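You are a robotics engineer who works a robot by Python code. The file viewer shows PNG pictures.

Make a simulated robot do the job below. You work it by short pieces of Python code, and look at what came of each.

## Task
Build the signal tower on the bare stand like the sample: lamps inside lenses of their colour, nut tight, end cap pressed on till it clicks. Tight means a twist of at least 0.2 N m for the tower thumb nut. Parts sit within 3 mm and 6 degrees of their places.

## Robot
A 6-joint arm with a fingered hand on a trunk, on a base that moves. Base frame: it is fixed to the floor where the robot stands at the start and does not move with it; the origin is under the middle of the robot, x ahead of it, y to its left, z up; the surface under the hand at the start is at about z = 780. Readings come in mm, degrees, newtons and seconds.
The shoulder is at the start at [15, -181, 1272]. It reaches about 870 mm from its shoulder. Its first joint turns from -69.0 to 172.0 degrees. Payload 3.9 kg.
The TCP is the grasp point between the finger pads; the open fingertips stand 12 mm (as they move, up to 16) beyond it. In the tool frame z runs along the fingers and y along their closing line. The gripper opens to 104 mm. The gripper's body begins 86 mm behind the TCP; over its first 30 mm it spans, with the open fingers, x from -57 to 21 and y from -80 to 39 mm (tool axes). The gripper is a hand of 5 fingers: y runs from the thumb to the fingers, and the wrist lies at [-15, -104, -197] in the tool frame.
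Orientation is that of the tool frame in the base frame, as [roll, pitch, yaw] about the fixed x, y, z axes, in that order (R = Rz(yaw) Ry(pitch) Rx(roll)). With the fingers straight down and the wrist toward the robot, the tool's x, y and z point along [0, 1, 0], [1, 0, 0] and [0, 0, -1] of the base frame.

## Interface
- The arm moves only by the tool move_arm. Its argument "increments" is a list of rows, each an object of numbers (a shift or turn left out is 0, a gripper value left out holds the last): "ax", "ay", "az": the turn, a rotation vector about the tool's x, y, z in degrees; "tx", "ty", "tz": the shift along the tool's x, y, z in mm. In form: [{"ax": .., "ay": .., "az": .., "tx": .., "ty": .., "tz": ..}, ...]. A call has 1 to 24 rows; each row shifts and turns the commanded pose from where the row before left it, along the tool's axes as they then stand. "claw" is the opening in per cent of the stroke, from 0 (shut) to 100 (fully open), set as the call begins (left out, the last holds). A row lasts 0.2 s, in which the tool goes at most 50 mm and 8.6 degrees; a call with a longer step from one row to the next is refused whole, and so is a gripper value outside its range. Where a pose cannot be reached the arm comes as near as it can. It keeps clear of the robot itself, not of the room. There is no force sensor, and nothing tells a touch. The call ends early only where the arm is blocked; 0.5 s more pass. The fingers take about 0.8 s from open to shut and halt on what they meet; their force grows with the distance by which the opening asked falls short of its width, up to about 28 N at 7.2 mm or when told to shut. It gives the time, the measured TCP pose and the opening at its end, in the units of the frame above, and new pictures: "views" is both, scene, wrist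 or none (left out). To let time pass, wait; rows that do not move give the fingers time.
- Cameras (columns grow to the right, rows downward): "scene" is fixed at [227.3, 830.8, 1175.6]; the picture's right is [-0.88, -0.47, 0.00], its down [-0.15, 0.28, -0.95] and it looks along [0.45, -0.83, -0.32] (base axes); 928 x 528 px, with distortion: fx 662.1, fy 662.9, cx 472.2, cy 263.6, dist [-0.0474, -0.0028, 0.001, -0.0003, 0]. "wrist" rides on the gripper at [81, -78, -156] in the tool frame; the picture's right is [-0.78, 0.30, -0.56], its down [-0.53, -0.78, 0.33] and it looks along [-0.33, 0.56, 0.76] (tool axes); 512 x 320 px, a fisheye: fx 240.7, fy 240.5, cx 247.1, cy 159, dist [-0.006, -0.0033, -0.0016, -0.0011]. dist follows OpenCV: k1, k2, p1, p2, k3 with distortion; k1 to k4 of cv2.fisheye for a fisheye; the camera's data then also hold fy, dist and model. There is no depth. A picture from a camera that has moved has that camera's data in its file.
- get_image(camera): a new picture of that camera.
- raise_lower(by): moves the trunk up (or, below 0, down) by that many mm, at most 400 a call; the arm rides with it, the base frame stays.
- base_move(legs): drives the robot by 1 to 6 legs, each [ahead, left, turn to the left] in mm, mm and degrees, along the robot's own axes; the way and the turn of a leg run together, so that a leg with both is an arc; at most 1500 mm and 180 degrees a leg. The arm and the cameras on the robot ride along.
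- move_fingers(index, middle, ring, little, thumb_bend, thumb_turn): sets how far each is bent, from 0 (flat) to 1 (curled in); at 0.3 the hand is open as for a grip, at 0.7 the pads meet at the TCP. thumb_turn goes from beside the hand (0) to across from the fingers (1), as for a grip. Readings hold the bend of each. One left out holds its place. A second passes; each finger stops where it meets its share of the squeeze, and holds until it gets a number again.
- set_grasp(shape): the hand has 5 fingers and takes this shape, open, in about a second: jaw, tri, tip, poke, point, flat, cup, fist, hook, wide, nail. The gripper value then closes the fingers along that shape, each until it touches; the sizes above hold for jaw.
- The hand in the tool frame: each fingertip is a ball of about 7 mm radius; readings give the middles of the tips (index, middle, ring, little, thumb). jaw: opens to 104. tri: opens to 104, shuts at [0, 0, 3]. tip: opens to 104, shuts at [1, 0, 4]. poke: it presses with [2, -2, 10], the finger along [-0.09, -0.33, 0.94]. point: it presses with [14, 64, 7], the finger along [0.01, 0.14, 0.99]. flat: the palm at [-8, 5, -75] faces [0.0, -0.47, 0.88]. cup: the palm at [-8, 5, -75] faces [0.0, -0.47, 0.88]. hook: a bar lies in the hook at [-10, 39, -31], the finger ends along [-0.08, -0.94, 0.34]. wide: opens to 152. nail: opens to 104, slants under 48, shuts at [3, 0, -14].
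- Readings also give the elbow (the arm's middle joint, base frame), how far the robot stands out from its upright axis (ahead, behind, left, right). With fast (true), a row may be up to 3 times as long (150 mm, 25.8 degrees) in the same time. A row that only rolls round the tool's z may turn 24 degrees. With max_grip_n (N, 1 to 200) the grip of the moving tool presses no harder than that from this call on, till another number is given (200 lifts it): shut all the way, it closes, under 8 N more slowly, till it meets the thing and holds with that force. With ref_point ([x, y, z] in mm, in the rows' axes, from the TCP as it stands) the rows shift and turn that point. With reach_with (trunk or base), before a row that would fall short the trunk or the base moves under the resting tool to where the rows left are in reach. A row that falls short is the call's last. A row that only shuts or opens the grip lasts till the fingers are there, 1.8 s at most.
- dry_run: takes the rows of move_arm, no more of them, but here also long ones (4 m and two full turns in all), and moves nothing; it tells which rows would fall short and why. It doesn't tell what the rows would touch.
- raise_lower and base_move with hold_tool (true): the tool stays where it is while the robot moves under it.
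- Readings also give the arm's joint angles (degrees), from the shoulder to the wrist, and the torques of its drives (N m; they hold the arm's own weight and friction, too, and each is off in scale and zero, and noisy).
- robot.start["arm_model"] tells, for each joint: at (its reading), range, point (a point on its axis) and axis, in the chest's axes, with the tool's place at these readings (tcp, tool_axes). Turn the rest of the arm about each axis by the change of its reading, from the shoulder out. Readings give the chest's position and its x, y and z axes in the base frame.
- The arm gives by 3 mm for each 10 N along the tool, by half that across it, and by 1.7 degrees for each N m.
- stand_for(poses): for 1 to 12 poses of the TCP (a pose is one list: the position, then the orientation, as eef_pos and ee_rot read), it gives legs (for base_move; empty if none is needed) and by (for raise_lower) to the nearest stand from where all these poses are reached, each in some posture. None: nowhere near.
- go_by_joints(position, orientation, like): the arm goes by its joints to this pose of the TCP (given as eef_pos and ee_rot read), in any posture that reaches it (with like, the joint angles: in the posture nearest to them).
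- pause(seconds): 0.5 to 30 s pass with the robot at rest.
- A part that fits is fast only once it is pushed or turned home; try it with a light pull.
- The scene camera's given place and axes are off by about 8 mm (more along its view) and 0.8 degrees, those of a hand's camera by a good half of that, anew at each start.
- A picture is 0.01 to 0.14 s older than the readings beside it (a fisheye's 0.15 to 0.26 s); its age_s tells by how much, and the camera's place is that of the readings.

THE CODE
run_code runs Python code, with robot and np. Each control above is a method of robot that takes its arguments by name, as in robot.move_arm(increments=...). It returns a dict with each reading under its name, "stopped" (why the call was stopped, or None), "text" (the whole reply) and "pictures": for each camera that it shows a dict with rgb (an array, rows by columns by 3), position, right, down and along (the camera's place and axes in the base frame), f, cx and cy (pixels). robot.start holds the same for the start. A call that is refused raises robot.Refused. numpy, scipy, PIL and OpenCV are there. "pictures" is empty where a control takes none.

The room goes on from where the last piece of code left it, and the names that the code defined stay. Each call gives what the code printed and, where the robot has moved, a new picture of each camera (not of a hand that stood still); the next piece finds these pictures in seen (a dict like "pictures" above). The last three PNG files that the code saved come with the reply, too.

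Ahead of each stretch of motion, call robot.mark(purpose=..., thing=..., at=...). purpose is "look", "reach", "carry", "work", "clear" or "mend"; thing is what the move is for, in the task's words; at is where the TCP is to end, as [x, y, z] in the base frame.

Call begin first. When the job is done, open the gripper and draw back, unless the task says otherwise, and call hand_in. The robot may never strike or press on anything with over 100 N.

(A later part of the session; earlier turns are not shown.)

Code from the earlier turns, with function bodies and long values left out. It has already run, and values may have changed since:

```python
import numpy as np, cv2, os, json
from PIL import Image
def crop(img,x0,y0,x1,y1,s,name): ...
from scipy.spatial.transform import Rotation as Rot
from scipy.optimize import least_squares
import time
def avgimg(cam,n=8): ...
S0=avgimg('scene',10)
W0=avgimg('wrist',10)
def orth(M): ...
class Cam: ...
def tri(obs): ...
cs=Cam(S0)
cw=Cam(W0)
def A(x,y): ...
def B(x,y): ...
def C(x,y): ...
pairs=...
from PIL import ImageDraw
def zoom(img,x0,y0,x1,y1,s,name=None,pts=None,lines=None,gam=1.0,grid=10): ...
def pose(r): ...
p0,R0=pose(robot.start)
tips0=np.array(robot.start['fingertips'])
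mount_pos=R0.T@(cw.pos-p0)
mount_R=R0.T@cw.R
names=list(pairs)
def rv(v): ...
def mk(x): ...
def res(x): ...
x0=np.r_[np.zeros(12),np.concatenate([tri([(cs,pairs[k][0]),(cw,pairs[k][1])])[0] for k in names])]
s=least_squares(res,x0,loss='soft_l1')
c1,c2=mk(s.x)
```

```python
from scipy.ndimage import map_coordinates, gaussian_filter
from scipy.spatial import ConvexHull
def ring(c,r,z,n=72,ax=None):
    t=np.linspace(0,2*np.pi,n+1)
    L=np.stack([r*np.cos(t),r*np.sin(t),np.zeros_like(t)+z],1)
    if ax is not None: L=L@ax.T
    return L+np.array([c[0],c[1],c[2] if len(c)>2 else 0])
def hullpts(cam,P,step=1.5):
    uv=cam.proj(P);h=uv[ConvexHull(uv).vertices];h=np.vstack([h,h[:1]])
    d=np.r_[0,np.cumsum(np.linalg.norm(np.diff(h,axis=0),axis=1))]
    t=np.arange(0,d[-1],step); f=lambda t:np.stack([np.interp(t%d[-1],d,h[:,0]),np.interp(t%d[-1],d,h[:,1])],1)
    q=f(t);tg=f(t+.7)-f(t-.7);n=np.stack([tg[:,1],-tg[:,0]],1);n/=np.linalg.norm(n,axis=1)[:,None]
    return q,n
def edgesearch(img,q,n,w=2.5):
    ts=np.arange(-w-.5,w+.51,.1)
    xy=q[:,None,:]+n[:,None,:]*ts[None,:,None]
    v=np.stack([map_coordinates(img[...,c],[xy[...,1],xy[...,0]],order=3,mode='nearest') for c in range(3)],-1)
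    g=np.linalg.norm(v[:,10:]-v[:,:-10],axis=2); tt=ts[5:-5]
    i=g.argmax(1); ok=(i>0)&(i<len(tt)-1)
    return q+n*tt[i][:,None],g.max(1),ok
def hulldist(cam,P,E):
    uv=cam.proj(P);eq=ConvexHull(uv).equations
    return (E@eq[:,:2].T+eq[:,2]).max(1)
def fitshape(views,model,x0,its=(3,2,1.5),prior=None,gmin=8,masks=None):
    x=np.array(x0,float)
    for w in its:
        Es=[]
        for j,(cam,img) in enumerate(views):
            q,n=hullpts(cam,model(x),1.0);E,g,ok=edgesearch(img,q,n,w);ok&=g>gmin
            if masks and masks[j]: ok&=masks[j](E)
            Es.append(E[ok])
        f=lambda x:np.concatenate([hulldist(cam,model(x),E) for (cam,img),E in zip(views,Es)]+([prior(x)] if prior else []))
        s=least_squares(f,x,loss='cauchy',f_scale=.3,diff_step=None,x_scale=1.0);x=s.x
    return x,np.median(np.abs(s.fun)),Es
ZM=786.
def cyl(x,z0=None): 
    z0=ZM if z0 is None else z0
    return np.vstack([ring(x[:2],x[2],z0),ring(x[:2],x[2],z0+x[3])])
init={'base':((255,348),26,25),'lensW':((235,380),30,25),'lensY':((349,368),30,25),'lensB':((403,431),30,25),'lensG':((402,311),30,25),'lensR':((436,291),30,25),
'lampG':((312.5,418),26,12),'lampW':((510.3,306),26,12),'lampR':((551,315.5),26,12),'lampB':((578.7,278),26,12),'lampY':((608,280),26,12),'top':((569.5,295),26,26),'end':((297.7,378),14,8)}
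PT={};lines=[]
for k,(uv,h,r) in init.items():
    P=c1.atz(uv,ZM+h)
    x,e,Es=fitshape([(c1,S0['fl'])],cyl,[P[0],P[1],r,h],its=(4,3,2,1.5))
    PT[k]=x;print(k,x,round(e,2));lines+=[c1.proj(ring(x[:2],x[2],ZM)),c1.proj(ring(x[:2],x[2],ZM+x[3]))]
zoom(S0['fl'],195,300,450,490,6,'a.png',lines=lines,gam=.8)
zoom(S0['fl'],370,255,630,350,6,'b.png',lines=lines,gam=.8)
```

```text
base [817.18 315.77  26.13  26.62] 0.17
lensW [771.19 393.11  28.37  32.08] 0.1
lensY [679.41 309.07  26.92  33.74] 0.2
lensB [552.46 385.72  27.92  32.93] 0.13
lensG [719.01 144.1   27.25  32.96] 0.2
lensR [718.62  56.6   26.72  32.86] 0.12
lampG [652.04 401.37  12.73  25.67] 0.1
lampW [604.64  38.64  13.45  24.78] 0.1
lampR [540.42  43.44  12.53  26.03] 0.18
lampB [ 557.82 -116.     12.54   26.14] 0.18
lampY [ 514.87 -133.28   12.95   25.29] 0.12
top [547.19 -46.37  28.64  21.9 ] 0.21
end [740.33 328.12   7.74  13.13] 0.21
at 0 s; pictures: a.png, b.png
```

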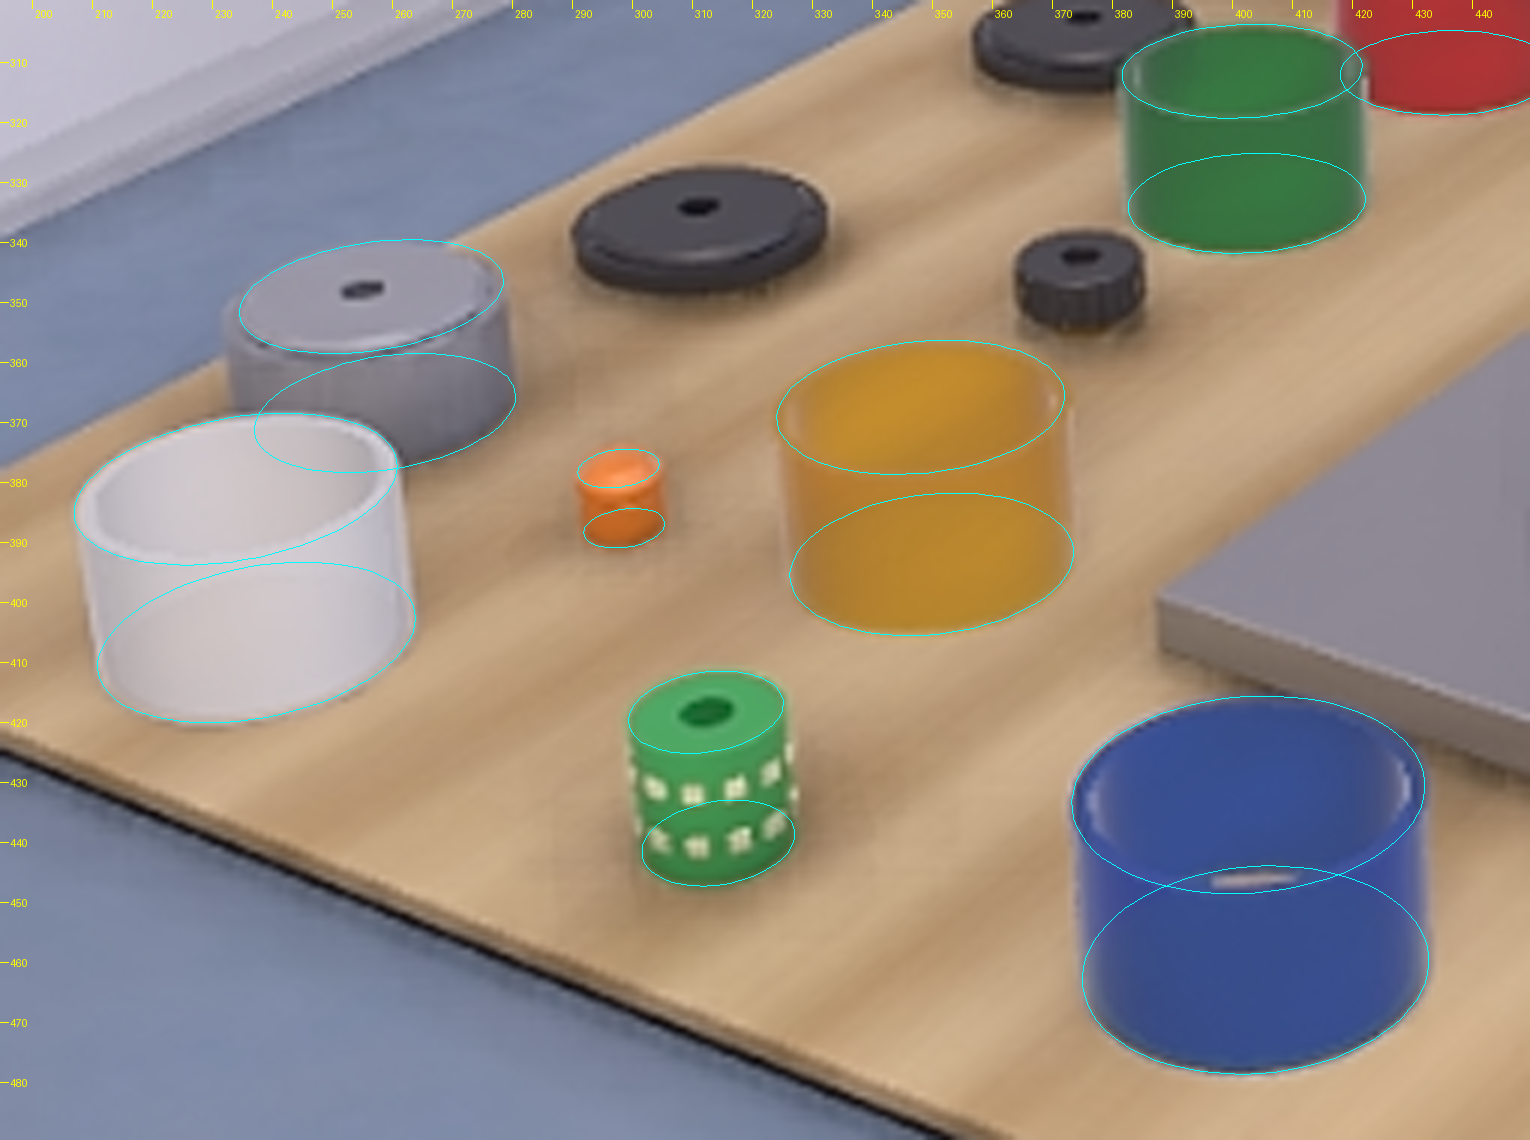

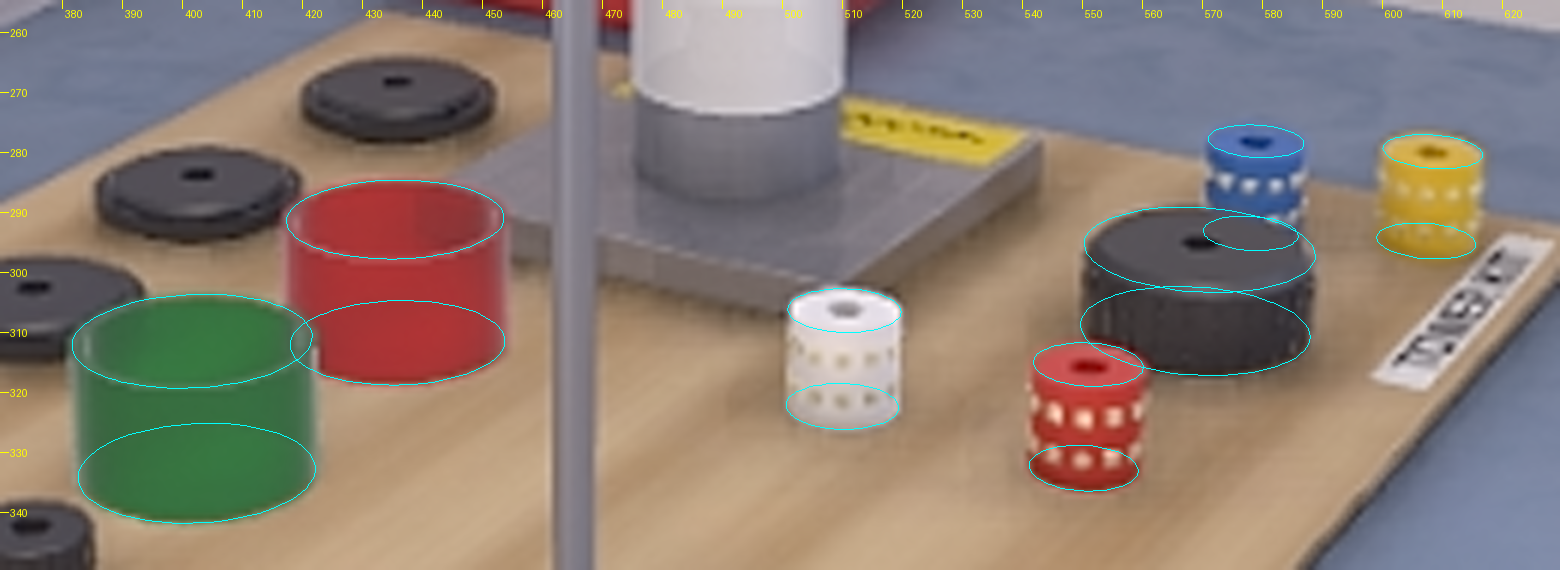

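```python
zoom(S0['fl'],380,340,550,450,8,'a.png',gam=.8)
zoom(S0['fl'],450,110,525,215,12,'b.png',gam=.6)
zoom(S0['fl'],450,195,525,300,12,'c.png',gam=.6)
```

```text
at 0 s; pictures: a.png, b.png, c.png
```

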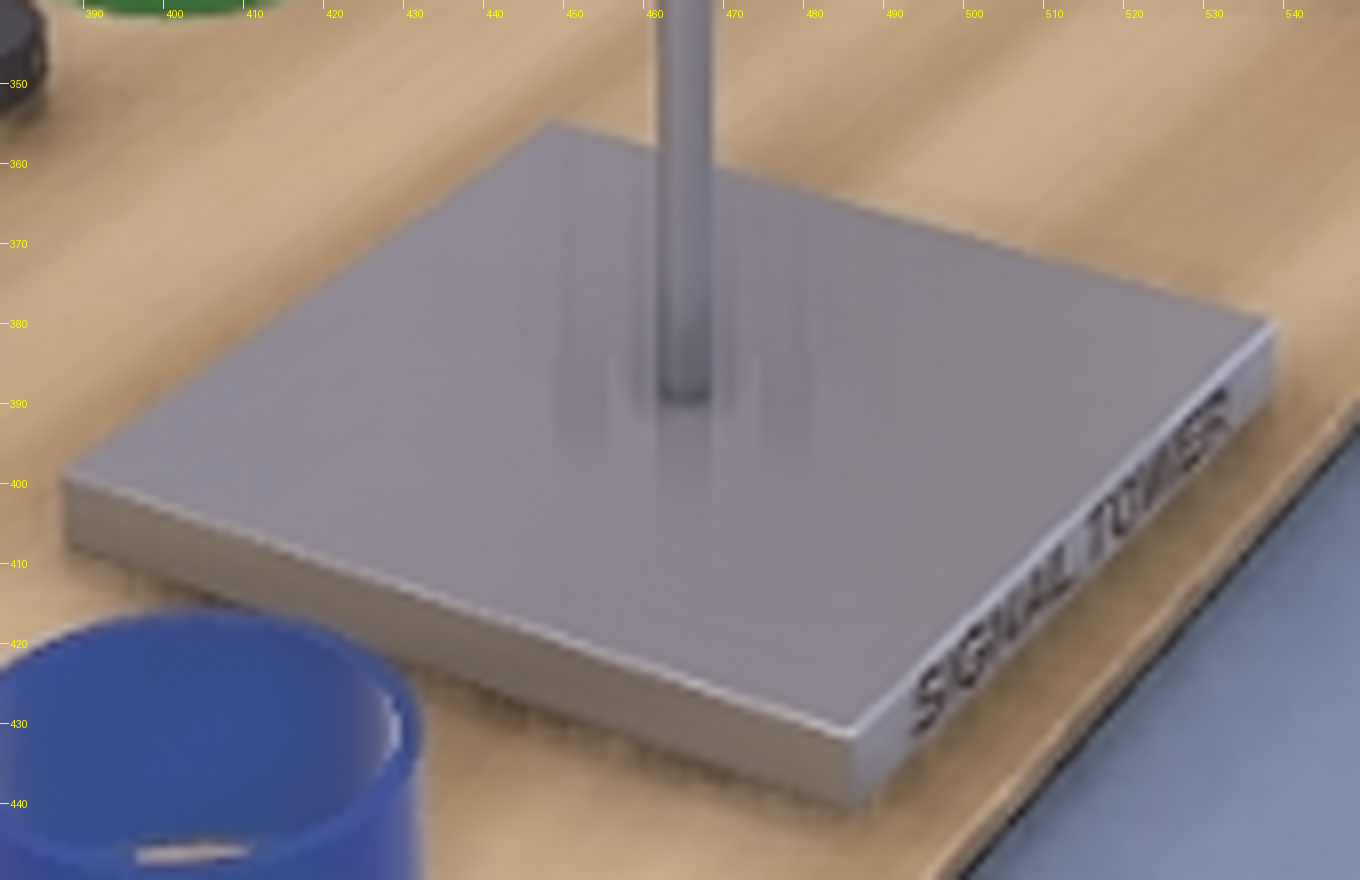

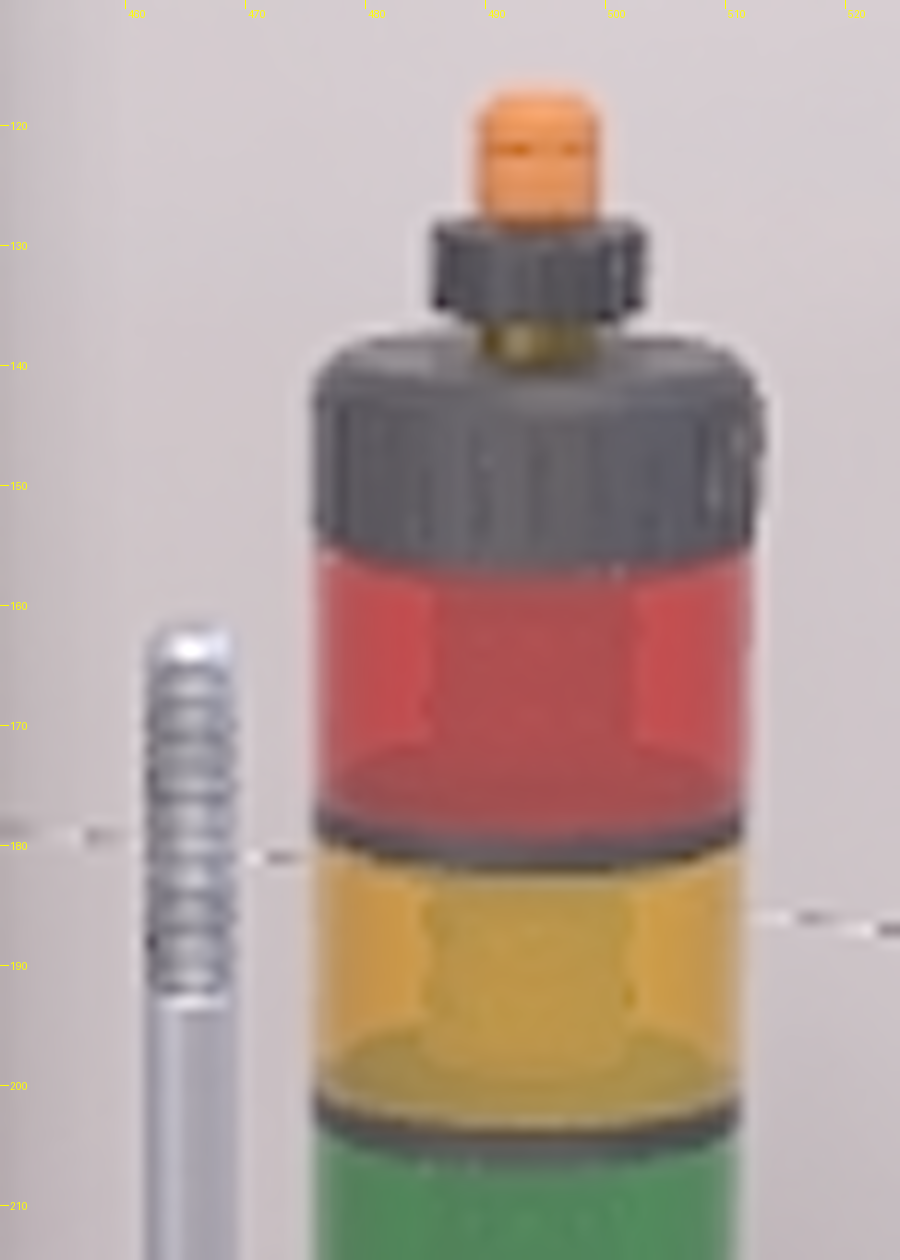

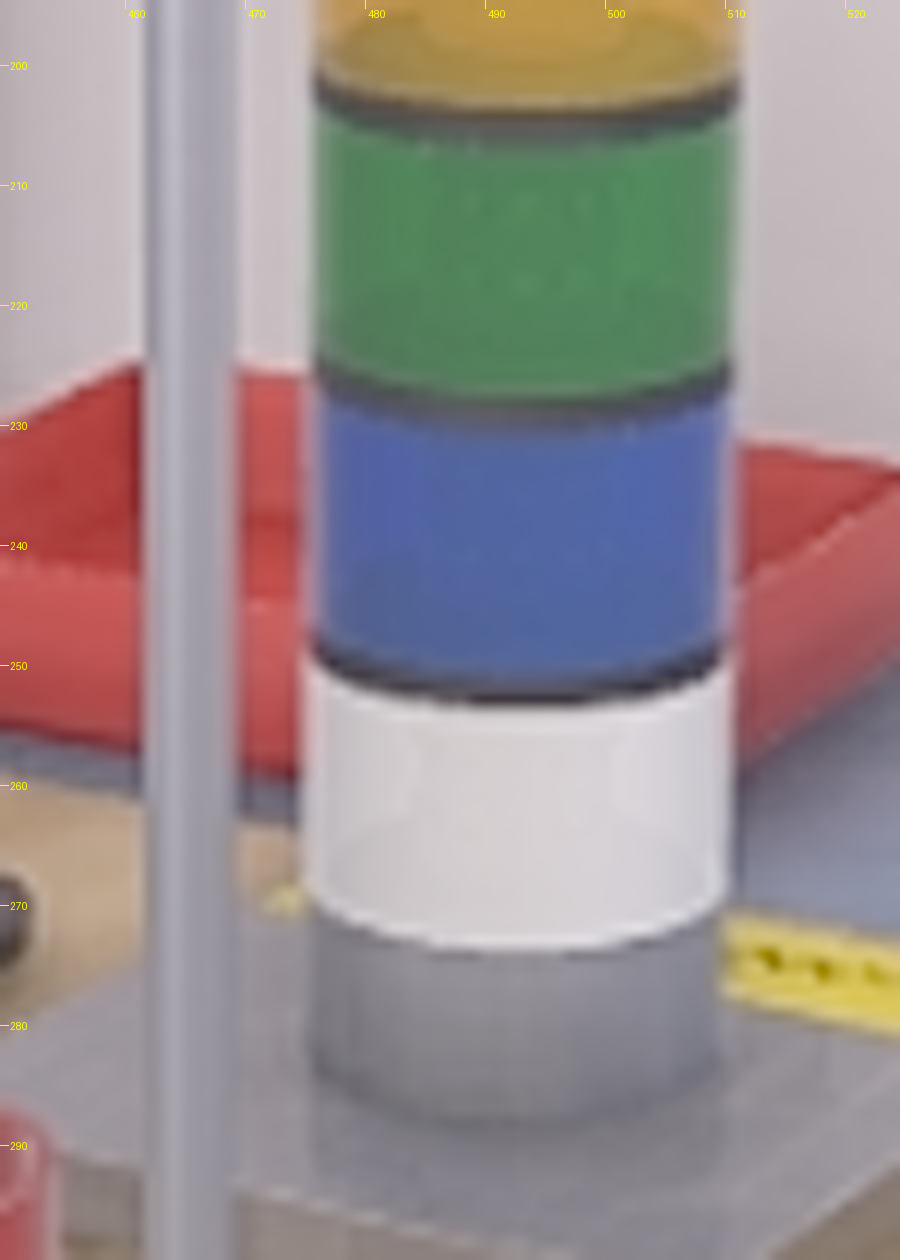

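```python
ZS=800.
cor=[c1.atz(u,ZS) for u in [(448.8,354.6),(387.2,399),(486.2,431.5),(539.5,379.7)]]
print(np.array(cor),np.mean(cor,0),[np.linalg.norm(cor[i]-cor[i-1]) for i in range(4)])
rodxy=c1.atz((465.0,388.3),ZS);print('rod',rodxy)
def zat(cam,xy,uv,off=0):
    d=cam.ray(uv);h=np.linalg.norm(np.array(xy[:2])-cam.pos[:2])-off
    return cam.pos[2]+d[2]/np.hypot(d[0],d[1])*h
print('rod top',zat(c1,rodxy,(465.4,161.6)),'thread end',zat(c1,rodxy,(465.4,192.5),4), c1.proj([rodxy[0],rodxy[1],1040]))
print('stand thick',zat(c1,cor[2],(486.2,440.5)),zat(c1,cor[1],(387.5,407.8)))
f=c1.atz((492.5,288.3),ZS);dv=(f-c1.pos)[:2];dv/=np.linalg.norm(dv);sxy=f[:2]+28*dv;print('sample',sxy)
for n,v,o in [('base top',273.6,28),('w top',253.6,28),('d1',251.0,28),('b top',230.3,28),('d2',227.6,28),('g top',206.5,28),('d3',203.7,28),('y top',182.3,28),('d4',179.5,28),('r top',157.6,28),('cap top/boss bottom',140.7,7),('boss top',136.6,13),('nut top',128.7,7.5),('end top',117,0)]:
    print(n,round(zat(c1,sxy,(493.5,v),o),1))
d=np.linalg.norm(np.r_[sxy,1025]-c1.pos)*np.dot(c1.ray((494,130)),c1.R[:,2]);print('mm/px',d/662,'nut',17.8*d/662,'boss',9.8*d/662,'end',10.3*d/662,'cap',37*d/662)
d=np.dot(np.r_[rodxy[:2],1000]-c1.pos,c1.R[:,2]);print('rod dia',7.6*d/662,d/662)
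```

```text
[[615.38 193.14 800.  ]
 [619.94 317.91 800.  ]
 [495.92 321.7  800.  ]
 [491.01 197.79 800.  ]] [555.56 257.64 800.  ] [np.float64(124.45853009611353), np.float64(124.86056838864623), np.float64(124.07907509871877), np.float64(124.00882719904054)]
rod [556.85 256.42 800.  ]
rod top 1056.1376232007053 thread end 1025.4818204633166 [464.51 177.51]
stand thick 789.437972252622 788.9916691015666
sample [684.53 -62.81]
base top 824.6
w top 857.3
d1 861.6
b top 894.7
d2 899.0
g top 932.0
d3 936.3
y top 969.1
d4 973.3
r top 1006.1
cap top/boss bottom 1027.8
boss top 1034.7
nut top 1045.6
end top 1061.9
mm/px 1.498060192551393 nut 26.665471427414797 boss 14.680989887003653 end 15.43001998327935 cap 55.42822712440154
rod dia 7.808621257567296 1.027450165469381
at 0 s; pictures: none, as the robot has not moved
```

```python
for n,u in [('table FR corner',(724.5,275)),('table front edge',(660,395)),('table front edge2',(588,527)),('table BR',(436,230)),('table back',(0,430)),('mat FL',(435,520)),('mat BL',(150,405))]:
    print(n,c1.atz(u,780 if 'table' in n else 786))
print('wrist table corner',c2.atz((178,304),780),c2.atz((0,197),780),c2.atz((263,93),780))
print('tray',c1.atz((434.3,240),805),c1.atz((527,235),805),c1.atz((461,225),805))
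for z in (200,250,300,350,400): print(z,c1.atz((690.5,465),z))
AM=robot.start['arm_model']
Jp=np.array(AM['point']);Ja=np.array(AM['axis']);Jat=np.array(AM['at']);Jr=np.array(AM['range'])
JI=[0,1,3,4,5,6]
for i in JI: Ja[i]/=np.linalg.norm(Ja[i])
T0p=np.array(AM['tcp']);T0R=orth(np.array(AM['tool_axes']).T)
def rotm(a,t):
    c,s=np.cos(t),np.sin(t);K=np.array([[0,-a[2],a[1]],[a[2],0,-a[0]],[-a[1],a[0],0]]);return np.eye(3)+s*K+(1-c)*K@K
def fk(q,chest):
    cp,cR=chest;R=cR.copy();t=cp.copy();pts=[];axs=[]
    for i in JI:
        P=R@Jp[i]+t;a=R@Ja[i];pts.append(P);axs.append(a)
        M=rotm(a,np.radians(q[i]-Jat[i]));R=M@R;t=M@(t-P)+P
    return R@T0p+t,R@T0R,np.array(pts),np.array(axs)
def chest_of(r): return np.array(r['chest position'],float),orth(np.array(r['chest axes']).T)
def ik(p,R,chest,q0,n=60):
    q=np.array(q0,float)
    for it in range(n):
        tp,tR,pts,axs=fk(q,chest)
        e=np.r_[p-tp,200*Rot.from_matrix(R@tR.T).as_rotvec()]
        if np.linalg.norm(e)<.05:break
        J=np.vstack([np.cross(axs,tp-pts).T,200*axs.T])
        dq=np.degrees(np.linalg.solve(J.T@J+25*np.eye(6),J.T@e));m=np.abs(dq).max()
        if m>20:dq*=20/m
        q[JI]=np.clip(q[JI]+dq,Jr[JI,0],Jr[JI,1])
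    return q,np.linalg.norm(e)
ch0=chest_of(robot.start);q_0=np.array(robot.start['joint angles'])
print(fk(q_0,ch0)[:3])
def Rtool(yaw,a=25,b=0):
    # yaw: heading of tool y (thumb->fingers); a: lean about tool y so the rod passes on the index side; b: lean about x'
    base=np.array([[0,1,0],[1,0,0],[0,0,-1.]]).T
    return rv([0,0,yaw])@base@rv([b,0,0])@rv([0,a,0])
print(Rtool(0).T@[0,0,1])
def eul(R): return list(Rot.from_matrix(R).as_euler('xyz',degrees=True))
```

```text
table FR corner [ 365.83 -339.91  780.  ]
table front edge [366.2  130.46 780.  ]
table front edge2 [366.26 381.92 780.  ]
table BR [ 960.7  -337.05  780.  ]
table back [966.31 550.6  780.  ]
mat FL [481.82 442.91 786.  ]
mat BL [859.34 440.42 786.  ]
wrist table corner [ 372.01 -346.55  780.  ] [369.42  33.7  780.  ] [ 966.88 -345.45  780.  ]
tray [ 881.  -202.1  805. ] [ 739.05 -319.32  805.  ] [ 888.92 -319.97  805.  ]
200 [ 413.52 -602.54  200.  ]
250 [ 404.31 -528.93  250.  ]
300 [ 395.1  -455.33  300.  ]
350 [ 385.9  -381.73  350.  ]
400 [ 376.69 -308.13  400.  ]
(array([ 491.48, -261.17, 1068.25]), array([[ 0.,  1.,  0.],
       [ 1., -0., -0.],
       [-0.,  0., -1.]]), array([[  15.82, -112.  , 1272.57],
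       [  15.83, -181.7 , 1272.61],
       [ 212.81, -234.68, 1010.34],
       [ 285.08, -230.92, 1081.59],
       [ 387.05, -275.86, 1265.57],
       [ 420.17, -275.97, 1221.59]]))
[ 0.42  0.   -0.91]
at 0 s; pictures: none, as the robot has not moved
```

```python
def brot(a,t):
    K=np.zeros(a.shape[:-1]+(3,3));K[...,0,1]=-a[...,2];K[...,0,2]=a[...,1];K[...,1,0]=a[...,2];K[...,1,2]=-a[...,0];K[...,2,0]=-a[...,1];K[...,2,1]=a[...,0]
    return np.eye(3)+np.sin(t)[...,None,None]*K+(1-np.cos(t))[...,None,None]*(K@K)
TOFF=R0.T@(p0-fk(q_0,ch0)[0])
def bfk(q):  # chest frame
    N=len(q);R=np.tile(np.eye(3),(N,1,1));t=np.zeros((N,3));pts=[];axs=[]
    for i in JI:
        P=R@Jp[i]+t;a=R@Ja[i];pts.append(P);axs.append(a)
        M=brot(a,np.radians(q[:,i]-Jat[i]));R=M@R;t=np.einsum('nij,nj->ni',M,t-P)+P
    return R@T0p+t,R@T0R,np.stack(pts,1),np.stack(axs,1)
def bik(p,R,q0,n=40):
    q=np.array(q0,float);act=np.arange(len(q));err=np.zeros(len(q))
    for it in range(n):
        tp,tR,pts,axs=bfk(q[act])
        e=np.hstack([p[act]-tp,200*Rot.from_matrix(R[act]@tR.transpose(0,2,1)).as_rotvec()])
        err[act]=np.linalg.norm(e,axis=1);k=err[act]>.2
        if not k.any():break
        act=act[k];e=e[k];tp=tp[k];pts=pts[k];axs=axs[k]
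        Jt=np.concatenate([np.cross(axs,tp[:,None]-pts),200*axs],2)
        dq=np.degrees(np.linalg.solve(Jt@Jt.transpose(0,2,1)+100*np.eye(6),(Jt@e[...,None]))[...,0])
        dq*=np.minimum(1,20/np.abs(dq).max(1))[:,None]
        qq=q[act];qq[:,JI]=np.clip(qq[:,JI]+dq,Jr[JI,0],Jr[JI,1]);q[act]=qq
    return q,err
POS={'base':(815,317),'lampW':(604,40),'lensW':(771,393),'disc1':(810,227),'lampB':(558,-116),'lensB':(552,386),'disc2':(801,95),'lampG':(652,401),'lensG':(719,144),'disc3':tuple(c1.atz((402.5,283.6),798)[:2]),'lampY':(515,-131),'lensY':(679,309),'disc4':(804,-81),'lampR':(540,44),'lensR':(719,57),'top':(544,-38),'nut':(713,214),'end':(740,328)}
print(POS['disc3'])
for P,yaw in (((815,317,800),20),((771,393,805),20),((804,-81,795),-40)):
    print(robot.stand_for(poses=[list(P)+eul(Rtool(yaw))]))
print(robot.stand_for(poses=[[560,-250,500]+eul(Rtool(0,0))]))
print(robot.dry_run(increments=[{'ty':330,'tz':270}])['text'])
print(robot.dry_run(increments=[{'ty':380,'tz':270}])['text'])
print(robot.dry_run(increments=[{'ty':450,'tz':270}])['text'])
print(robot.dry_run(increments=[{'ty':280,'tz':270}])['text'])
print(robot.dry_run(increments=[{'ty':200,'tz':270}])['text'])
```

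```text
(np.float64(810.8386616620566), np.float64(8.79064034833209))
{'stopped': None, 'text': 'legs: [[0.0, 75.0, 0.0], [0.0, 0.0, 60.0]]\nby: -300.0', 'legs': [[0.0, 75.0, 0.0], [0.0, 0.0, 60.0]], 'by': -300.0, 'pictures': {}}
{'stopped': None, 'text': 'legs: [[0.0, 150.0, 0.0], [0.0, 0.0, 60.0]]\nby: -300.0', 'legs': [[0.0, 150.0, 0.0], [0.0, 0.0, 60.0]], 'by': -300.0, 'pictures': {}}
{'stopped': None, 'text': 'legs: [[0.0, 0.0, 15.0]]\nby: -300.0', 'legs': [[0.0, 0.0, 15.0]], 'by': -300.0, 'pictures': {}}
{'stopped': None, 'text': 'legs: [[0.0, 0.0, 15.0]]\nby: -200.0', 'legs': [[0.0, 0.0, 15.0]], 'by': -200.0, 'pictures': {}}
would fall short: row 1 (row 1: the arm is stretched; short by 129.0 mm and 0.0 degrees; the last pose is in reach with the trunk moved by -250.0 mm; with reach_with the robot looks for a place from which the rows are in reach)
fingertips at the last pose, as now bent (base frame): [[879.0, -256.0, 794.0], [880.0, -273.0, 793.0], [880.0, -290.0, 797.0], [878.0, -305.0, 816.0], [762.0, -262.0, 795.0]]
would fall short: row 1 (row 1: the arm is stretched; short by 176.0 mm and 0.0 degrees; no clear posture reaches the last pose from here; it does with the base 100.0 mm ahead and 0.0 to the left and the trunk moved by -300.0; with reach_with the robot looks for a place from which the rows are in reach)
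fingertips at the last pose, as now bent (base frame): [[929.0, -256.0, 794.0], [930.0, -273.0, 793.0], [930.0, -290.0, 797.0], [928.0, -305.0, 816.0], [812.0, -262.0, 795.0]]
would fall short: row 1 (row 1: the arm is stretched; short by 244.0 mm and 0.0 degrees; no clear posture reaches the last pose from here; it does with the base 200.0 mm ahead and 0.0 to the left and the trunk moved by -300.0; with reach_with the robot looks for a place from which the rows are in reach)
fingertips at the last pose, as now bent (base frame): [[999.0, -256.0, 794.0], [1000.0, -273.0, 793.0], [1000.0, -290.0, 797.0], [998.0, -305.0, 816.0], [882.0, -262.0, 795.0]]
would fall short: row 1 (row 1: the arm is stretched; short by 81.0 mm and 0.0 degrees; the last pose is in reach with the trunk moved by -250.0 mm; with reach_with the robot looks for a place from which the rows are in reach)
fingertips at the last pose, as now bent (base frame): [[829.0, -256.0, 794.0], [830.0, -273.0, 793.0], [830.0, -290.0, 797.0], [828.0, -305.0, 816.0], [712.0, -262.0, 795.0]]
every row is in reach
fingertips at the last pose, as now bent (base frame): [[749.0, -256.0, 794.0], [750.0, -273.0, 793.0], [750.0, -290.0, 797.0], [748.0, -305.0, 816.0], [632.0, -262.0, 795.0]]
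at 0 s; pictures: scene, wrist
```

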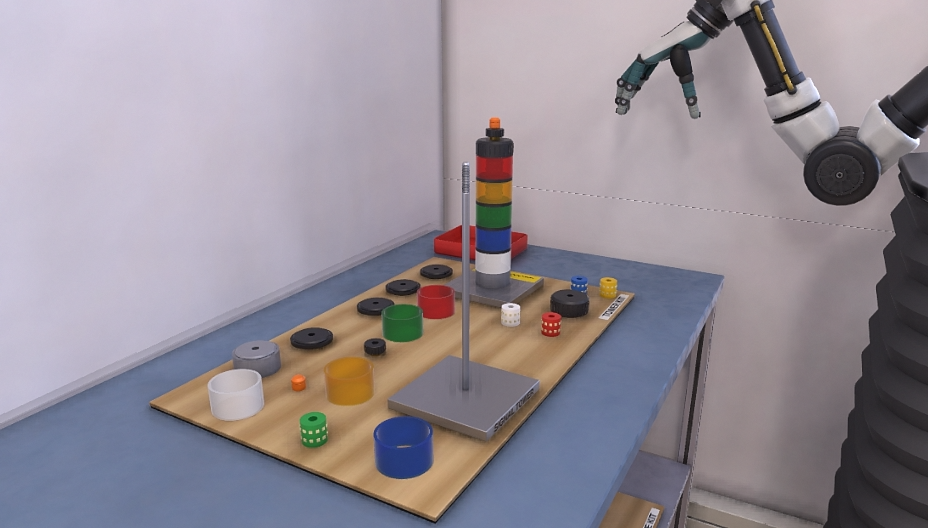

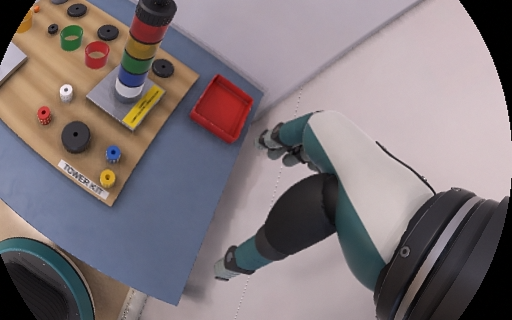

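```python
ROD=np.array([556.,257.]);SAMP=np.array([684.5,-62.8])
def seg(a,b,n,r0,r1=None):
    r1=r0 if r1 is None else r1
    return [(*(np.array(a)*(1-t)+np.array(b)*t),r0*(1-t)+r1*t) for t in np.linspace(0,1,n)]
HAND=[]
for x in (9,-18,-45): HAND+=seg((x,30,-74),(x,-35,-108),4,15)
HAND+=seg((-15,-45,-118),(-15,-75,-158),3,32,36)
HAND+=[(81,-78,-156,24),(45,-75,-160,20)]
HAND+=seg((13,38,-66),(9,52,-32),3,10)+seg((9,52,-32),(6,45,-5),2,9)
HAND+=seg((-8,42,-66),(-10,56,-32),2,10)+seg((-30,40,-66),(-28,50,-32),2,10)+seg((-50,35,-70),(-45,45,-40),2,10)
HAND+=seg((8,-28,-88),(2,-42,-35),4,14,10)
HAND=np.array(HAND)
def armspheres(tp,tR,pts,axs):
    L=[];rr=[]
    sh,el,j5,j6,j7=pts[:,1],pts[:,2],pts[:,3],pts[:,4],pts[:,5]
    for t in np.linspace(.2,1,7):L.append(sh*(1-t)+el*t);rr.append(48)
    for o in (-25,25): L.append(el+axs[:,2]*o);rr.append(58)
    fe=j5+axs[:,3]*207
    for t in np.linspace(0,1,7):L.append(j5*(1-t)+fe*t);rr.append(42)
    L.append(fe);rr.append(48);L.append(j6);rr.append(48);L.append(j7);rr.append(40)
    A_=np.stack(L,1);Hs=np.einsum('nij,kj->nki',tR,HAND[:,:3])+tp[:,None]
    return A_,np.array(rr),Hs,HAND[:,3]
def dcyl(P,c,r,ztop):
    dr=np.hypot(P[...,0]-c[0],P[...,1]-c[1])-r;dz=P[...,2]-ztop
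    return np.where((dr>0)&(dz>0),np.hypot(dr,dz),np.maximum(dr,dz))
def standchest(bx,by,th,dz=0,dx=0,pitch=0):
    Rz=rv([0,0,th]);rel=ch0[0]-np.array([4.6,-.7,0])+[dx,0,dz]
    return np.array([bx,by,0])+Rz@rel,Rz@rv([0,pitch,0])@ch0[1]
def evalposes(P,R,chest,q0=None,handrod=None,tower=800):
    cp,cR=chest;N=len(P)
    p=(P-cp)@cR;Rr=cR.T@R
    q,err=bik(p,Rr,np.tile([45,25,0,70,0,-70,0.] if q0 is None else q0,(N,1)))
    tp,tR,pts,axs=bfk(q);tp=tp@cR.T+cp;tR=cR@tR;pts=pts@cR.T+cp;axs=axs@cR.T
    A_,ra,Hs,rh=armspheres(tp,tR,pts,axs)
    def dd(X): return np.minimum(dcyl(X,SAMP,28,1028),dcyl(X,SAMP,13,1062)),np.minimum(dcyl(X,ROD,4,1056),dcyl(X,ROD,28,tower))
    a1,a2=dd(A_);h1,h2=dd(Hs)
    ca=(np.minimum(np.minimum(a1,a2),A_[...,2]-825)-ra).min(1)
    chs=(h1-rh).min(1);chr_=(h2-rh).min(1)
    if handrod is not None: chr_=np.where(handrod,chr_,999)
    jm=np.minimum(q-Jr[:,0],Jr[:,1]-q)[:,JI].min(1)
    return q,err,ca,np.minimum(chs,chr_),jm
YAWS=np.arange(-90,136,15.)
RY=np.array([Rtool(y) for y in YAWS])
def evalstand(st,verbose=False):
    chest=standchest(*st);nm=list(POS)
    tg=[(*POS[k],800) for k in nm]+[(*ROD,z) for z in (815,950,1090)]
    P=np.repeat(np.array(tg,float),len(YAWS),0);R=np.tile(RY,(len(tg),1,1));hr=np.repeat([True]*len(nm)+[False]*3,len(YAWS))
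    q,err,ca,chd,jm=evalposes(P,R,chest,handrod=hr)
    ok=(err<1)&(ca>20)&(chd>12)&(jm>5)&(q[:,3]>14);ok=ok.reshape(len(tg),-1)
    rodok=ok[-3:].all(0)
    if verbose:
        for k,o in zip(nm,ok):print(k,YAWS[o])
        print('rod',YAWS[rodok])
    return [k for k,o in zip(nm,ok) if not o.any()],YAWS[rodok]
t=time.time()
for dz in (0,-120):
  for th in (30,60,90):
    for by in (0,100,200,300,400):
        m,ry=evalstand((55,by,th,dz));print(dz,th,by,len(m),m,ry[[0,-1]] if len(ry) else None)
print(time.time()-t)
```

```text
0 30 0 8 ['base', 'lensW', 'disc1', 'lensB', 'lampG', 'lensY', 'disc4', 'end'] [45. 60.]
0 30 100 7 ['base', 'lensW', 'disc1', 'lensB', 'lampG', 'disc4', 'end'] [15. 15.]
0 30 200 4 ['base', 'lensW', 'lensB', 'disc4'] [30. 60.]
0 30 300 2 ['base', 'disc4'] [60. 75.]
0 30 400 2 ['lampY', 'disc4'] [75. 90.]
0 60 0 2 ['base', 'lensW'] [ 15. 105.]
0 60 100 4 ['lensW', 'lampB', 'lampY', 'disc4'] [105. 120.]
0 60 200 4 ['lampW', 'lampY', 'disc4', 'top'] [135. 135.]
0 60 300 7 ['lampW', 'lampB', 'lensG', 'lampY', 'disc4', 'lensR', 'top'] None
0 60 400 8 ['lampW', 'lampB', 'lensG', 'lampY', 'disc4', 'lensR', 'top', 'nut'] None
0 90 0 10 ['lampW', 'lampB', 'disc2', 'lensG', 'disc3', 'lampY', 'disc4', 'lampR', 'lensR', 'top'] None
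0 90 100 11 ['lampW', 'lampB', 'disc2', 'lensG', 'disc3', 'lampY', 'disc4', 'lampR', 'lensR', 'top', 'nut'] None
0 90 200 13 ['base', 'lampW', 'disc1', 'lampB', 'disc2', 'lensG', 'disc3', 'lampY', 'disc4', 'lampR', 'lensR', 'top', 'nut'] None
0 90 300 17 ['base', 'lampW', 'lensW', 'disc1', 'lampB', 'lensB', 'disc2', 'lensG', 'disc3', 'lampY', 'lensY', 'disc4', 'lampR', 'lensR', 'top', 'nut', 'end'] None
0 90 400 17 ['base', 'lampW', 'lensW', 'disc1', 'lampB', 'lensB', 'disc2', 'lensG', 'disc3', 'lampY', 'lensY', 'disc4', 'lampR', 'lensR', 'top', 'nut', 'end'] None
-120 30 0 9 ['base', 'lampW', 'lensW', 'disc1', 'lensB', 'lampG', 'lensG', 'lampR', 'end'] None
-120 30 100 8 ['base', 'lampW', 'lensW', 'lensB', 'lampG', 'lensG', 'disc4', 'lensR'] None
-120 30 200 5 ['lensB', 'lampG', 'lensG', 'disc4', 'lensR'] None
-120 30 300 4 ['lensB', 'disc4', 'lensR', 'top'] [60. 60.]
-120 30 400 6 ['lampW', 'lensB', 'lampG', 'lampY', 'disc4', 'lampR'] [75. 75.]
-120 60 0 7 ['lampW', 'lensW', 'lampB', 'lampY', 'lampR', 'lensR', 'top'] None
-120 60 100 7 ['lampW', 'lampB', 'lensB', 'lampY', 'disc4', 'lampR', 'top'] [105. 105.]
-120 60 200 9 ['lampW', 'lampB', 'lensB', 'disc3', 'lampY', 'disc4', 'lampR', 'lensR', 'top'] None
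-120 60 300 9 ['lampW', 'lampB', 'disc2', 'disc3', 'lampY', 'disc4', 'lampR', 'lensR', 'top'] None
-120 60 400 12 ['lampW', 'disc1', 'lampB', 'lensB', 'disc2', 'lensG', 'disc3', 'lampY', 'disc4', 'lampR', 'lensR', 'top'] None
-120 90 0 9 ['lampW', 'lampB', 'disc2', 'lensG', 'disc3', 'lampY', 'disc4', 'lampR', 'top'] None
-120 90 100 10 ['lampW', 'disc1', 'lampB', 'disc2', 'disc3', 'lampY', 'disc4', 'lampR', 'lensR', 'top'] None
-120 90 200 18 ['base', 'lampW', 'lensW', 'disc1', 'lampB', 'lensB', 'disc2', 'lampG', 'lensG', 'disc3', 'lampY', 'lensY', 'disc4', 'lampR', 'lensR', 'top', 'nut', 'end'] None
-120 90 300 18 ['base', 'lampW', 'lensW', 'disc1', 'lampB', 'lensB', 'disc2', 'lampG', 'lensG', 'disc3', 'lampY', 'lensY', 'disc4', 'lampR', 'lensR', 'top', 'nut', 'end'] None
-120 90 400 18 ['base', 'lampW', 'lensW', 'disc1', 'lampB', 'lensB', 'disc2', 'lampG', 'lensG', 'disc3', 'lampY', 'lensY', 'disc4', 'lampR', 'lensR', 'top', 'nut', 'end'] None
2.976562976837158
at 0 s; pictures: none, as the robot has not moved
```

```python
YAWS=np.arange(-90,151,7.5);RY=np.array([Rtool(y) for y in YAWS])
out=[]
for dz in (80,40,0,-50):
  for th in (20,30,40,45,50,55,60,70):
    for by in (0,50,100,150,200,250,300,350,400):
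        m,ry=evalstand((60,by,th,dz));out.append((len(m),dz,th,by,m,ry))
out.sort(key=lambda o:(o[0],-len(o[5])))
for o in out[:45]:print(o)
```

```text
(1, 0, 20, 350, ['disc4'], array([-60. , -52.5,   7.5,  15. ,  22.5,  30. ,  37.5,  45. ,  52.5,  60. ,  67.5]))
(1, 0, 45, 150, ['disc4'], array([30. , 52.5, 60. , 67.5, 75. , 82.5, 90. , 97.5]))
(1, -50, 30, 250, ['disc4'], array([22.5, 30. , 37.5, 45. , 52.5, 60. , 67.5, 75. ]))
(1, 0, 40, 200, ['disc4'], array([52.5, 60. , 67.5, 75. , 82.5, 90. ]))
(1, -50, 40, 150, ['disc4'], array([37.5, 45. , 52.5, 60. , 67.5, 75. ]))
(1, -50, 45, 100, ['lampY'], array([45. , 52.5, 60. , 67.5, 75. , 82.5]))
(1, -50, 50, 50, ['lensW'], array([45. , 52.5, 60. , 67.5, 75. , 82.5]))
(1, -50, 55, 0, ['lensW'], array([45. , 52.5, 60. , 67.5, 75. , 82.5]))
(1, 0, 30, 300, ['disc4'], array([52.5, 60. , 67.5, 75. , 82.5]))
(1, 0, 45, 200, ['disc4'], array([ 75. ,  82.5,  90. ,  97.5, 105. ]))
(1, 0, 50, 150, ['disc4'], array([ 75. ,  82.5,  90. ,  97.5, 105. ]))
(1, 40, 30, 350, ['disc4'], array([67.5, 75. , 82.5, 90. ]))
(1, 40, 55, 150, ['disc4'], array([ 97.5, 105. , 112.5, 120. ]))
(1, 0, 30, 350, ['disc4'], array([67.5, 75. , 82.5, 90. ]))
(1, 0, 40, 250, ['disc4'], array([75. , 82.5, 90. , 97.5]))
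(1, -50, 20, 300, ['disc4'], array([30. , 37.5, 45. , 52.5]))
(1, 40, 40, 300, ['disc4'], array([ 90. ,  97.5, 105. ]))
(1, 40, 50, 200, ['disc4'], array([ 97.5, 105. , 112.5]))
(1, 0, 40, 300, ['disc4'], array([ 90. ,  97.5, 105. ]))
(1, -50, 30, 400, ['disc4'], array([75. , 82.5, 90. ]))
(1, 80, 45, 350, ['disc4'], array([], dtype=float64))
(1, 80, 50, 300, ['disc4'], array([], dtype=float64))
(1, 80, 50, 350, ['disc4'], array([], dtype=float64))
(1, 80, 55, 250, ['disc4'], array([], dtype=float64))
(1, 80, 60, 200, ['disc4'], array([], dtype=float64))
(1, 40, 40, 400, ['disc4'], array([], dtype=float64))
(1, 40, 45, 350, ['disc4'], array([], dtype=float64))
(2, 40, 30, 250, ['base', 'disc4'], array([-37.5, -30. , -22.5, -15. ,  -7.5,   0. ,   7.5,  15. ,  22.5,  30. ,  37.5,  45. ,  52.5,  60. ,  67.5,  75. ,  82.5]))
(2, 0, 55, 0, ['base', 'lensW'], array([-45. , -37.5, -30. , -22.5, -15. ,  -7.5,   0. ,  22.5,  30. ,  37.5,  45. ,  52.5,  60. ,  67.5,  75. ,  82.5,  90. ]))
(2, 80, 40, 250, ['base', 'disc4'], array([-67.5, -60. , -52.5, -45. , -37.5, -30. ,  67.5,  75. ,  82.5,  90. ,  97.5, 105. ]))
(2, 40, 30, 300, ['base', 'disc4'], array([-75. , -67.5, -60. , -52.5, -45. , -37.5,  52.5,  60. ,  67.5,  75. ,  82.5,  90. ]))
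(2, 40, 40, 200, ['base', 'disc4'], array([-52.5, -45. , -37.5, -30. , -22.5,  52.5,  60. ,  67.5,  75. ,  82.5,  90. ,  97.5]))
(2, 0, 50, 100, ['lensW', 'disc4'], array([15. , 22.5, 30. , 37.5, 45. , 52.5, 60. , 67.5, 75. , 82.5, 90. , 97.5]))
(2, 0, 60, 0, ['base', 'lensW'], array([ 22.5,  30. ,  37.5,  45. ,  52.5,  60. ,  67.5,  75. ,  82.5,  90. ,  97.5, 105. ]))
(2, 0, 55, 50, ['base', 'lensW'], array([22.5, 30. , 37.5, 45. , 52.5, 60. , 67.5, 75. , 82.5, 90. , 97.5]))
(2, 0, 30, 250, ['base', 'disc4'], array([-37.5,  22.5,  30. ,  37.5,  45. ,  52.5,  60. ,  67.5,  75. ]))
(2, -50, 50, 100, ['lampB', 'lampY'], array([30. , 37.5, 45. , 52.5, 60. , 67.5, 75. , 82.5, 90. ]))
(2, 0, 20, 300, ['base', 'disc4'], array([-30. ,  15. ,  22.5,  30. ,  37.5,  45. ,  52.5,  60. ]))
(2, -50, 20, 350, ['lensB', 'disc4'], array([ 7.5, 15. , 22.5, 30. , 37.5, 45. , 52.5, 60. ]))
(2, -50, 40, 200, ['lensB', 'disc4'], array([52.5, 60. , 67.5, 75. , 82.5, 90. ]))
(2, 80, 50, 200, ['base', 'disc4'], array([-30. ,  90. ,  97.5, 105. , 112.5]))
(2, 40, 45, 200, ['base', 'disc4'], array([ 75. ,  82.5,  90. ,  97.5, 105. ]))
(2, 40, 50, 150, ['base', 'disc4'], array([ 75. ,  82.5,  90. ,  97.5, 105. ]))
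(2, -50, 20, 400, ['lensB', 'disc4'], array([37.5, 45. , 52.5, 60. , 67.5]))
(2, -50, 30, 300, ['lensB', 'disc4'], array([52.5, 60. , 67.5, 75. , 82.5]))
at 0 s; pictures: none, as the robot has not moved
```

```python
def scorestand(st,nm,zs=(815,950,1090),verbose=False,tower=800):
    chest=standchest(*st)
    lev=(800,860)
    tg=[(*POS[k],z) for k in nm for z in lev]+[(*ROD,z) for z in zs]
    P=np.repeat(np.array(tg,float),len(YAWS),0);R=np.tile(RY,(len(tg),1,1));hr=np.repeat([True]*(len(nm)*2)+[False]*len(zs),len(YAWS))
    q,err,ca,chd,jm=evalposes(P,R,chest,handrod=hr,tower=tower)
    sc=np.minimum.reduce([ca,chd*1.6,jm*3,(q[:,3]-8)*2.5]);sc[err>1]=-99
    sc=sc.reshape(len(tg),-1);a=sc[:len(nm)*2].reshape(len(nm),2,-1).min(1);r=sc[len(nm)*2:].min(0);r=np.where((YAWS>=0)&(YAWS<=90),r,-99)
    if verbose:
        Q=q.reshape(len(tg),len(YAWS),7)
        for i,k in enumerate(nm): j=a[i].argmax();print(k,YAWS[j],round(a[i][j]),Q[2*i,j].round(),'ok yaws',YAWS[a[i]>22][[0,-1]] if (a[i]>22).any() else None)
        j=r.argmax();print('rod',YAWS[j],r[j],Q[len(nm)*2:,j].round(),YAWS[r>22])
    return min(a.max(1).min(),r.max()),nm[a.max(1).argmin()],round(r.max())
order=['base','lampW','lensW','disc1','lampB','lensB','disc2','lampG','lensG','disc3','lampY','lensY','disc4','lampR','lensR','top','nut','end']
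for nm,zs,tw in ((order[:10],(815,950,1090),850),(order[10:],(950,1090),980)):
    out=[]
    for dz in (40,0,-40):
      for th in (15,25,35,45,55,65):
        for by in (0,50,100,150,200,250,300,350,400):
            out.append((*scorestand((60,by,th,dz),nm,zs,tower=tw),dz,th,by))
    out.sort(key=lambda o:-o[0])
    for o in out[:10]:print(o)
    o=out[0];scorestand((60,o[5],o[4],o[3]),nm,zs,True,tw)
```

```text
(np.float64(23.796719900352777), 'lensB', 45, 0, 45, 250)
(np.float64(18.40521122693537), 'lensB', 53, 0, 25, 350)
(np.float64(18.404162165158773), 'lensB', 52, -40, 35, 200)
(np.float64(18.40325340808413), 'lensB', 54, -40, 35, 250)
(np.float64(18.400827606054424), 'lensB', 56, -40, 25, 300)
(np.float64(18.028517739349823), 'lampB', 56, 0, 45, 150)
(np.float64(17.991122706807573), 'lensB', 56, -40, 25, 350)
(np.float64(17.24237495586609), 'lampG', 38, -40, 15, 350)
(np.float64(16.63999819369532), 'lampB', 47, 0, 45, 200)
(np.float64(12.466304915624818), 'lensB', 22, -40, 35, 150)
base 22.5 36 [ 39.  32.   0.  39.  54. -47.  -6.] ok yaws [15.  22.5]
lampW -82.5 26 [-26.  38.   0. 107.  -7. -93. 151.] ok yaws [-90.  -82.5]
lensW -45.0 59 [ 33.   7.   0.  48. -35. -60. 108.] ok yaws [-67.5 -22.5]
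disc1 15.0 68 [ 22.  41.   0.  56.  59. -44.   7.] ok yaws [-22.5  30. ]
lampB 82.5 28 [ -4.  65.   0.  26. 116. -96. -98.] ok yaws [82.5 82.5]
lensB -37.5 24 [ -0. -12.   0.  95. -48. -68.  96.] ok yaws [-37.5 -37.5]
disc2 -37.5 62 [ -2.  44.   0.  73.   7. -46.  99.] ok yaws [-90.  -22.5]
lampG -37.5 62 [ 14.  -1.   0.  79. -38. -67.  98.] ok yaws [-90. -15.]
lensG -7.5 68 [-20.  52.   0.  90.  20. -31.  83.] ok yaws [-45.    7.5]
disc3 -75.0 41 [  8.  42.   0.  60.  -2. -66. 125.] ok yaws [-90. -60.]
rod 90.0 44.90103418463843 [[  2.  46.   0.  90.  89. -80. -40.]
 [ -1.  70.   0. 106. 109. -72. -27.]
 [ -3. 102.   0. 108. 141. -62. -32.]] [90.]
(np.float64(18.95757390235783), 'end', 60, 0, 55, 0)
(np.float64(15.927659789462354), 'lampY', 19, -40, 45, 50)
(np.float64(13.793091544804497), 'disc4', 32, 0, 45, 50)
(np.float64(3.1552401689552596), 'lampY', 45, -40, 55, 0)
(np.float64(0.5811207186627713), 'disc4', 7, -40, 35, 100)
(np.float64(0.4812321197448228), 'disc4', 22, -40, 35, 150)
(np.float64(-1.3596900298936632), 'end', 10, -40, 35, 50)
(np.float64(-1.8553229295579285), 'end', 17, -40, 45, 0)
(np.float64(-7.995197507285195), 'disc4', 65, 40, 55, 50)
(np.float64(-9.338701870416129), 'disc4', 16, 0, 35, 100)
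lampY -67.5 30 [-42.  25.   0. 121. -23. -91. 149.] ok yaws [-75. -60.]
lensY 60.0 42 [ 44.  21.   0.  39.  53. -60. -25.] ok yaws [52.5 60. ]
disc4 30.0 29 [  8.  59.   0.  44. 104. -47. -28.] ok yaws [30. 30.]
lampR -37.5 59 [-21.   8.   0. 113. -34. -74. 110.] ok yaws [-67.5   7.5]
lensR -67.5 29 [ 12.  19.   0.  76. -25. -87. 128.] ok yaws [-67.5 -60. ]
top -52.5 49 [-29.  17.   0. 116. -29. -84. 128.] ok yaws [-67.5 -30. ]
nut 30.0 65 [ 18.  29.   0.  73.  39. -49.  21.] ok yaws [ 0.  67.5]
end 30.0 19 [ 46.  17.   0.  34.  32. -40.   9.] ok yaws None
rod 60.0 59.824751382126436 [[ 15.  30.   0. 110.  50. -80.  18.]
 [ 29.  37.   0. 117.  59. -95.  31.]] [30.  37.5 45.  52.5 60.  67.5 75.  82.5 90. ]
at 0 s; pictures: none, as the robot has not moved
```

```python
def circ(cam,P,r):
    d=(P-cam.pos);d/=np.linalg.norm(d);u=np.cross(d,[0,0,1.]);u/=np.linalg.norm(u);v=np.cross(d,u);t=np.linspace(0,2*np.pi,40)
    return cam.proj(P+r*(np.outer(np.cos(t),u)+np.outer(np.sin(t),v)))
def overlay_arm(r,img,cam,name,box=(560,0,928,260),s=4):
    tp,tR,pts,axs=fk(np.array(r['joint angles']),chest_of(r));p,R=pose(r)
    A_,ra,Hs,rh=armspheres(p[None],R[None],pts[None],axs[None])
    L=[circ(cam,P,x) for P,x in zip(A_[0],ra)]+[(circ(cam,P,x),(255,255,0)) for P,x in zip(Hs[0],rh)]
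    zoom(img,*box,s,name,lines=L,gam=.7)
overlay_arm(robot.start,S0['fl'],c1,'a.png')
```

```text
at 0 s; pictures: a.png
```

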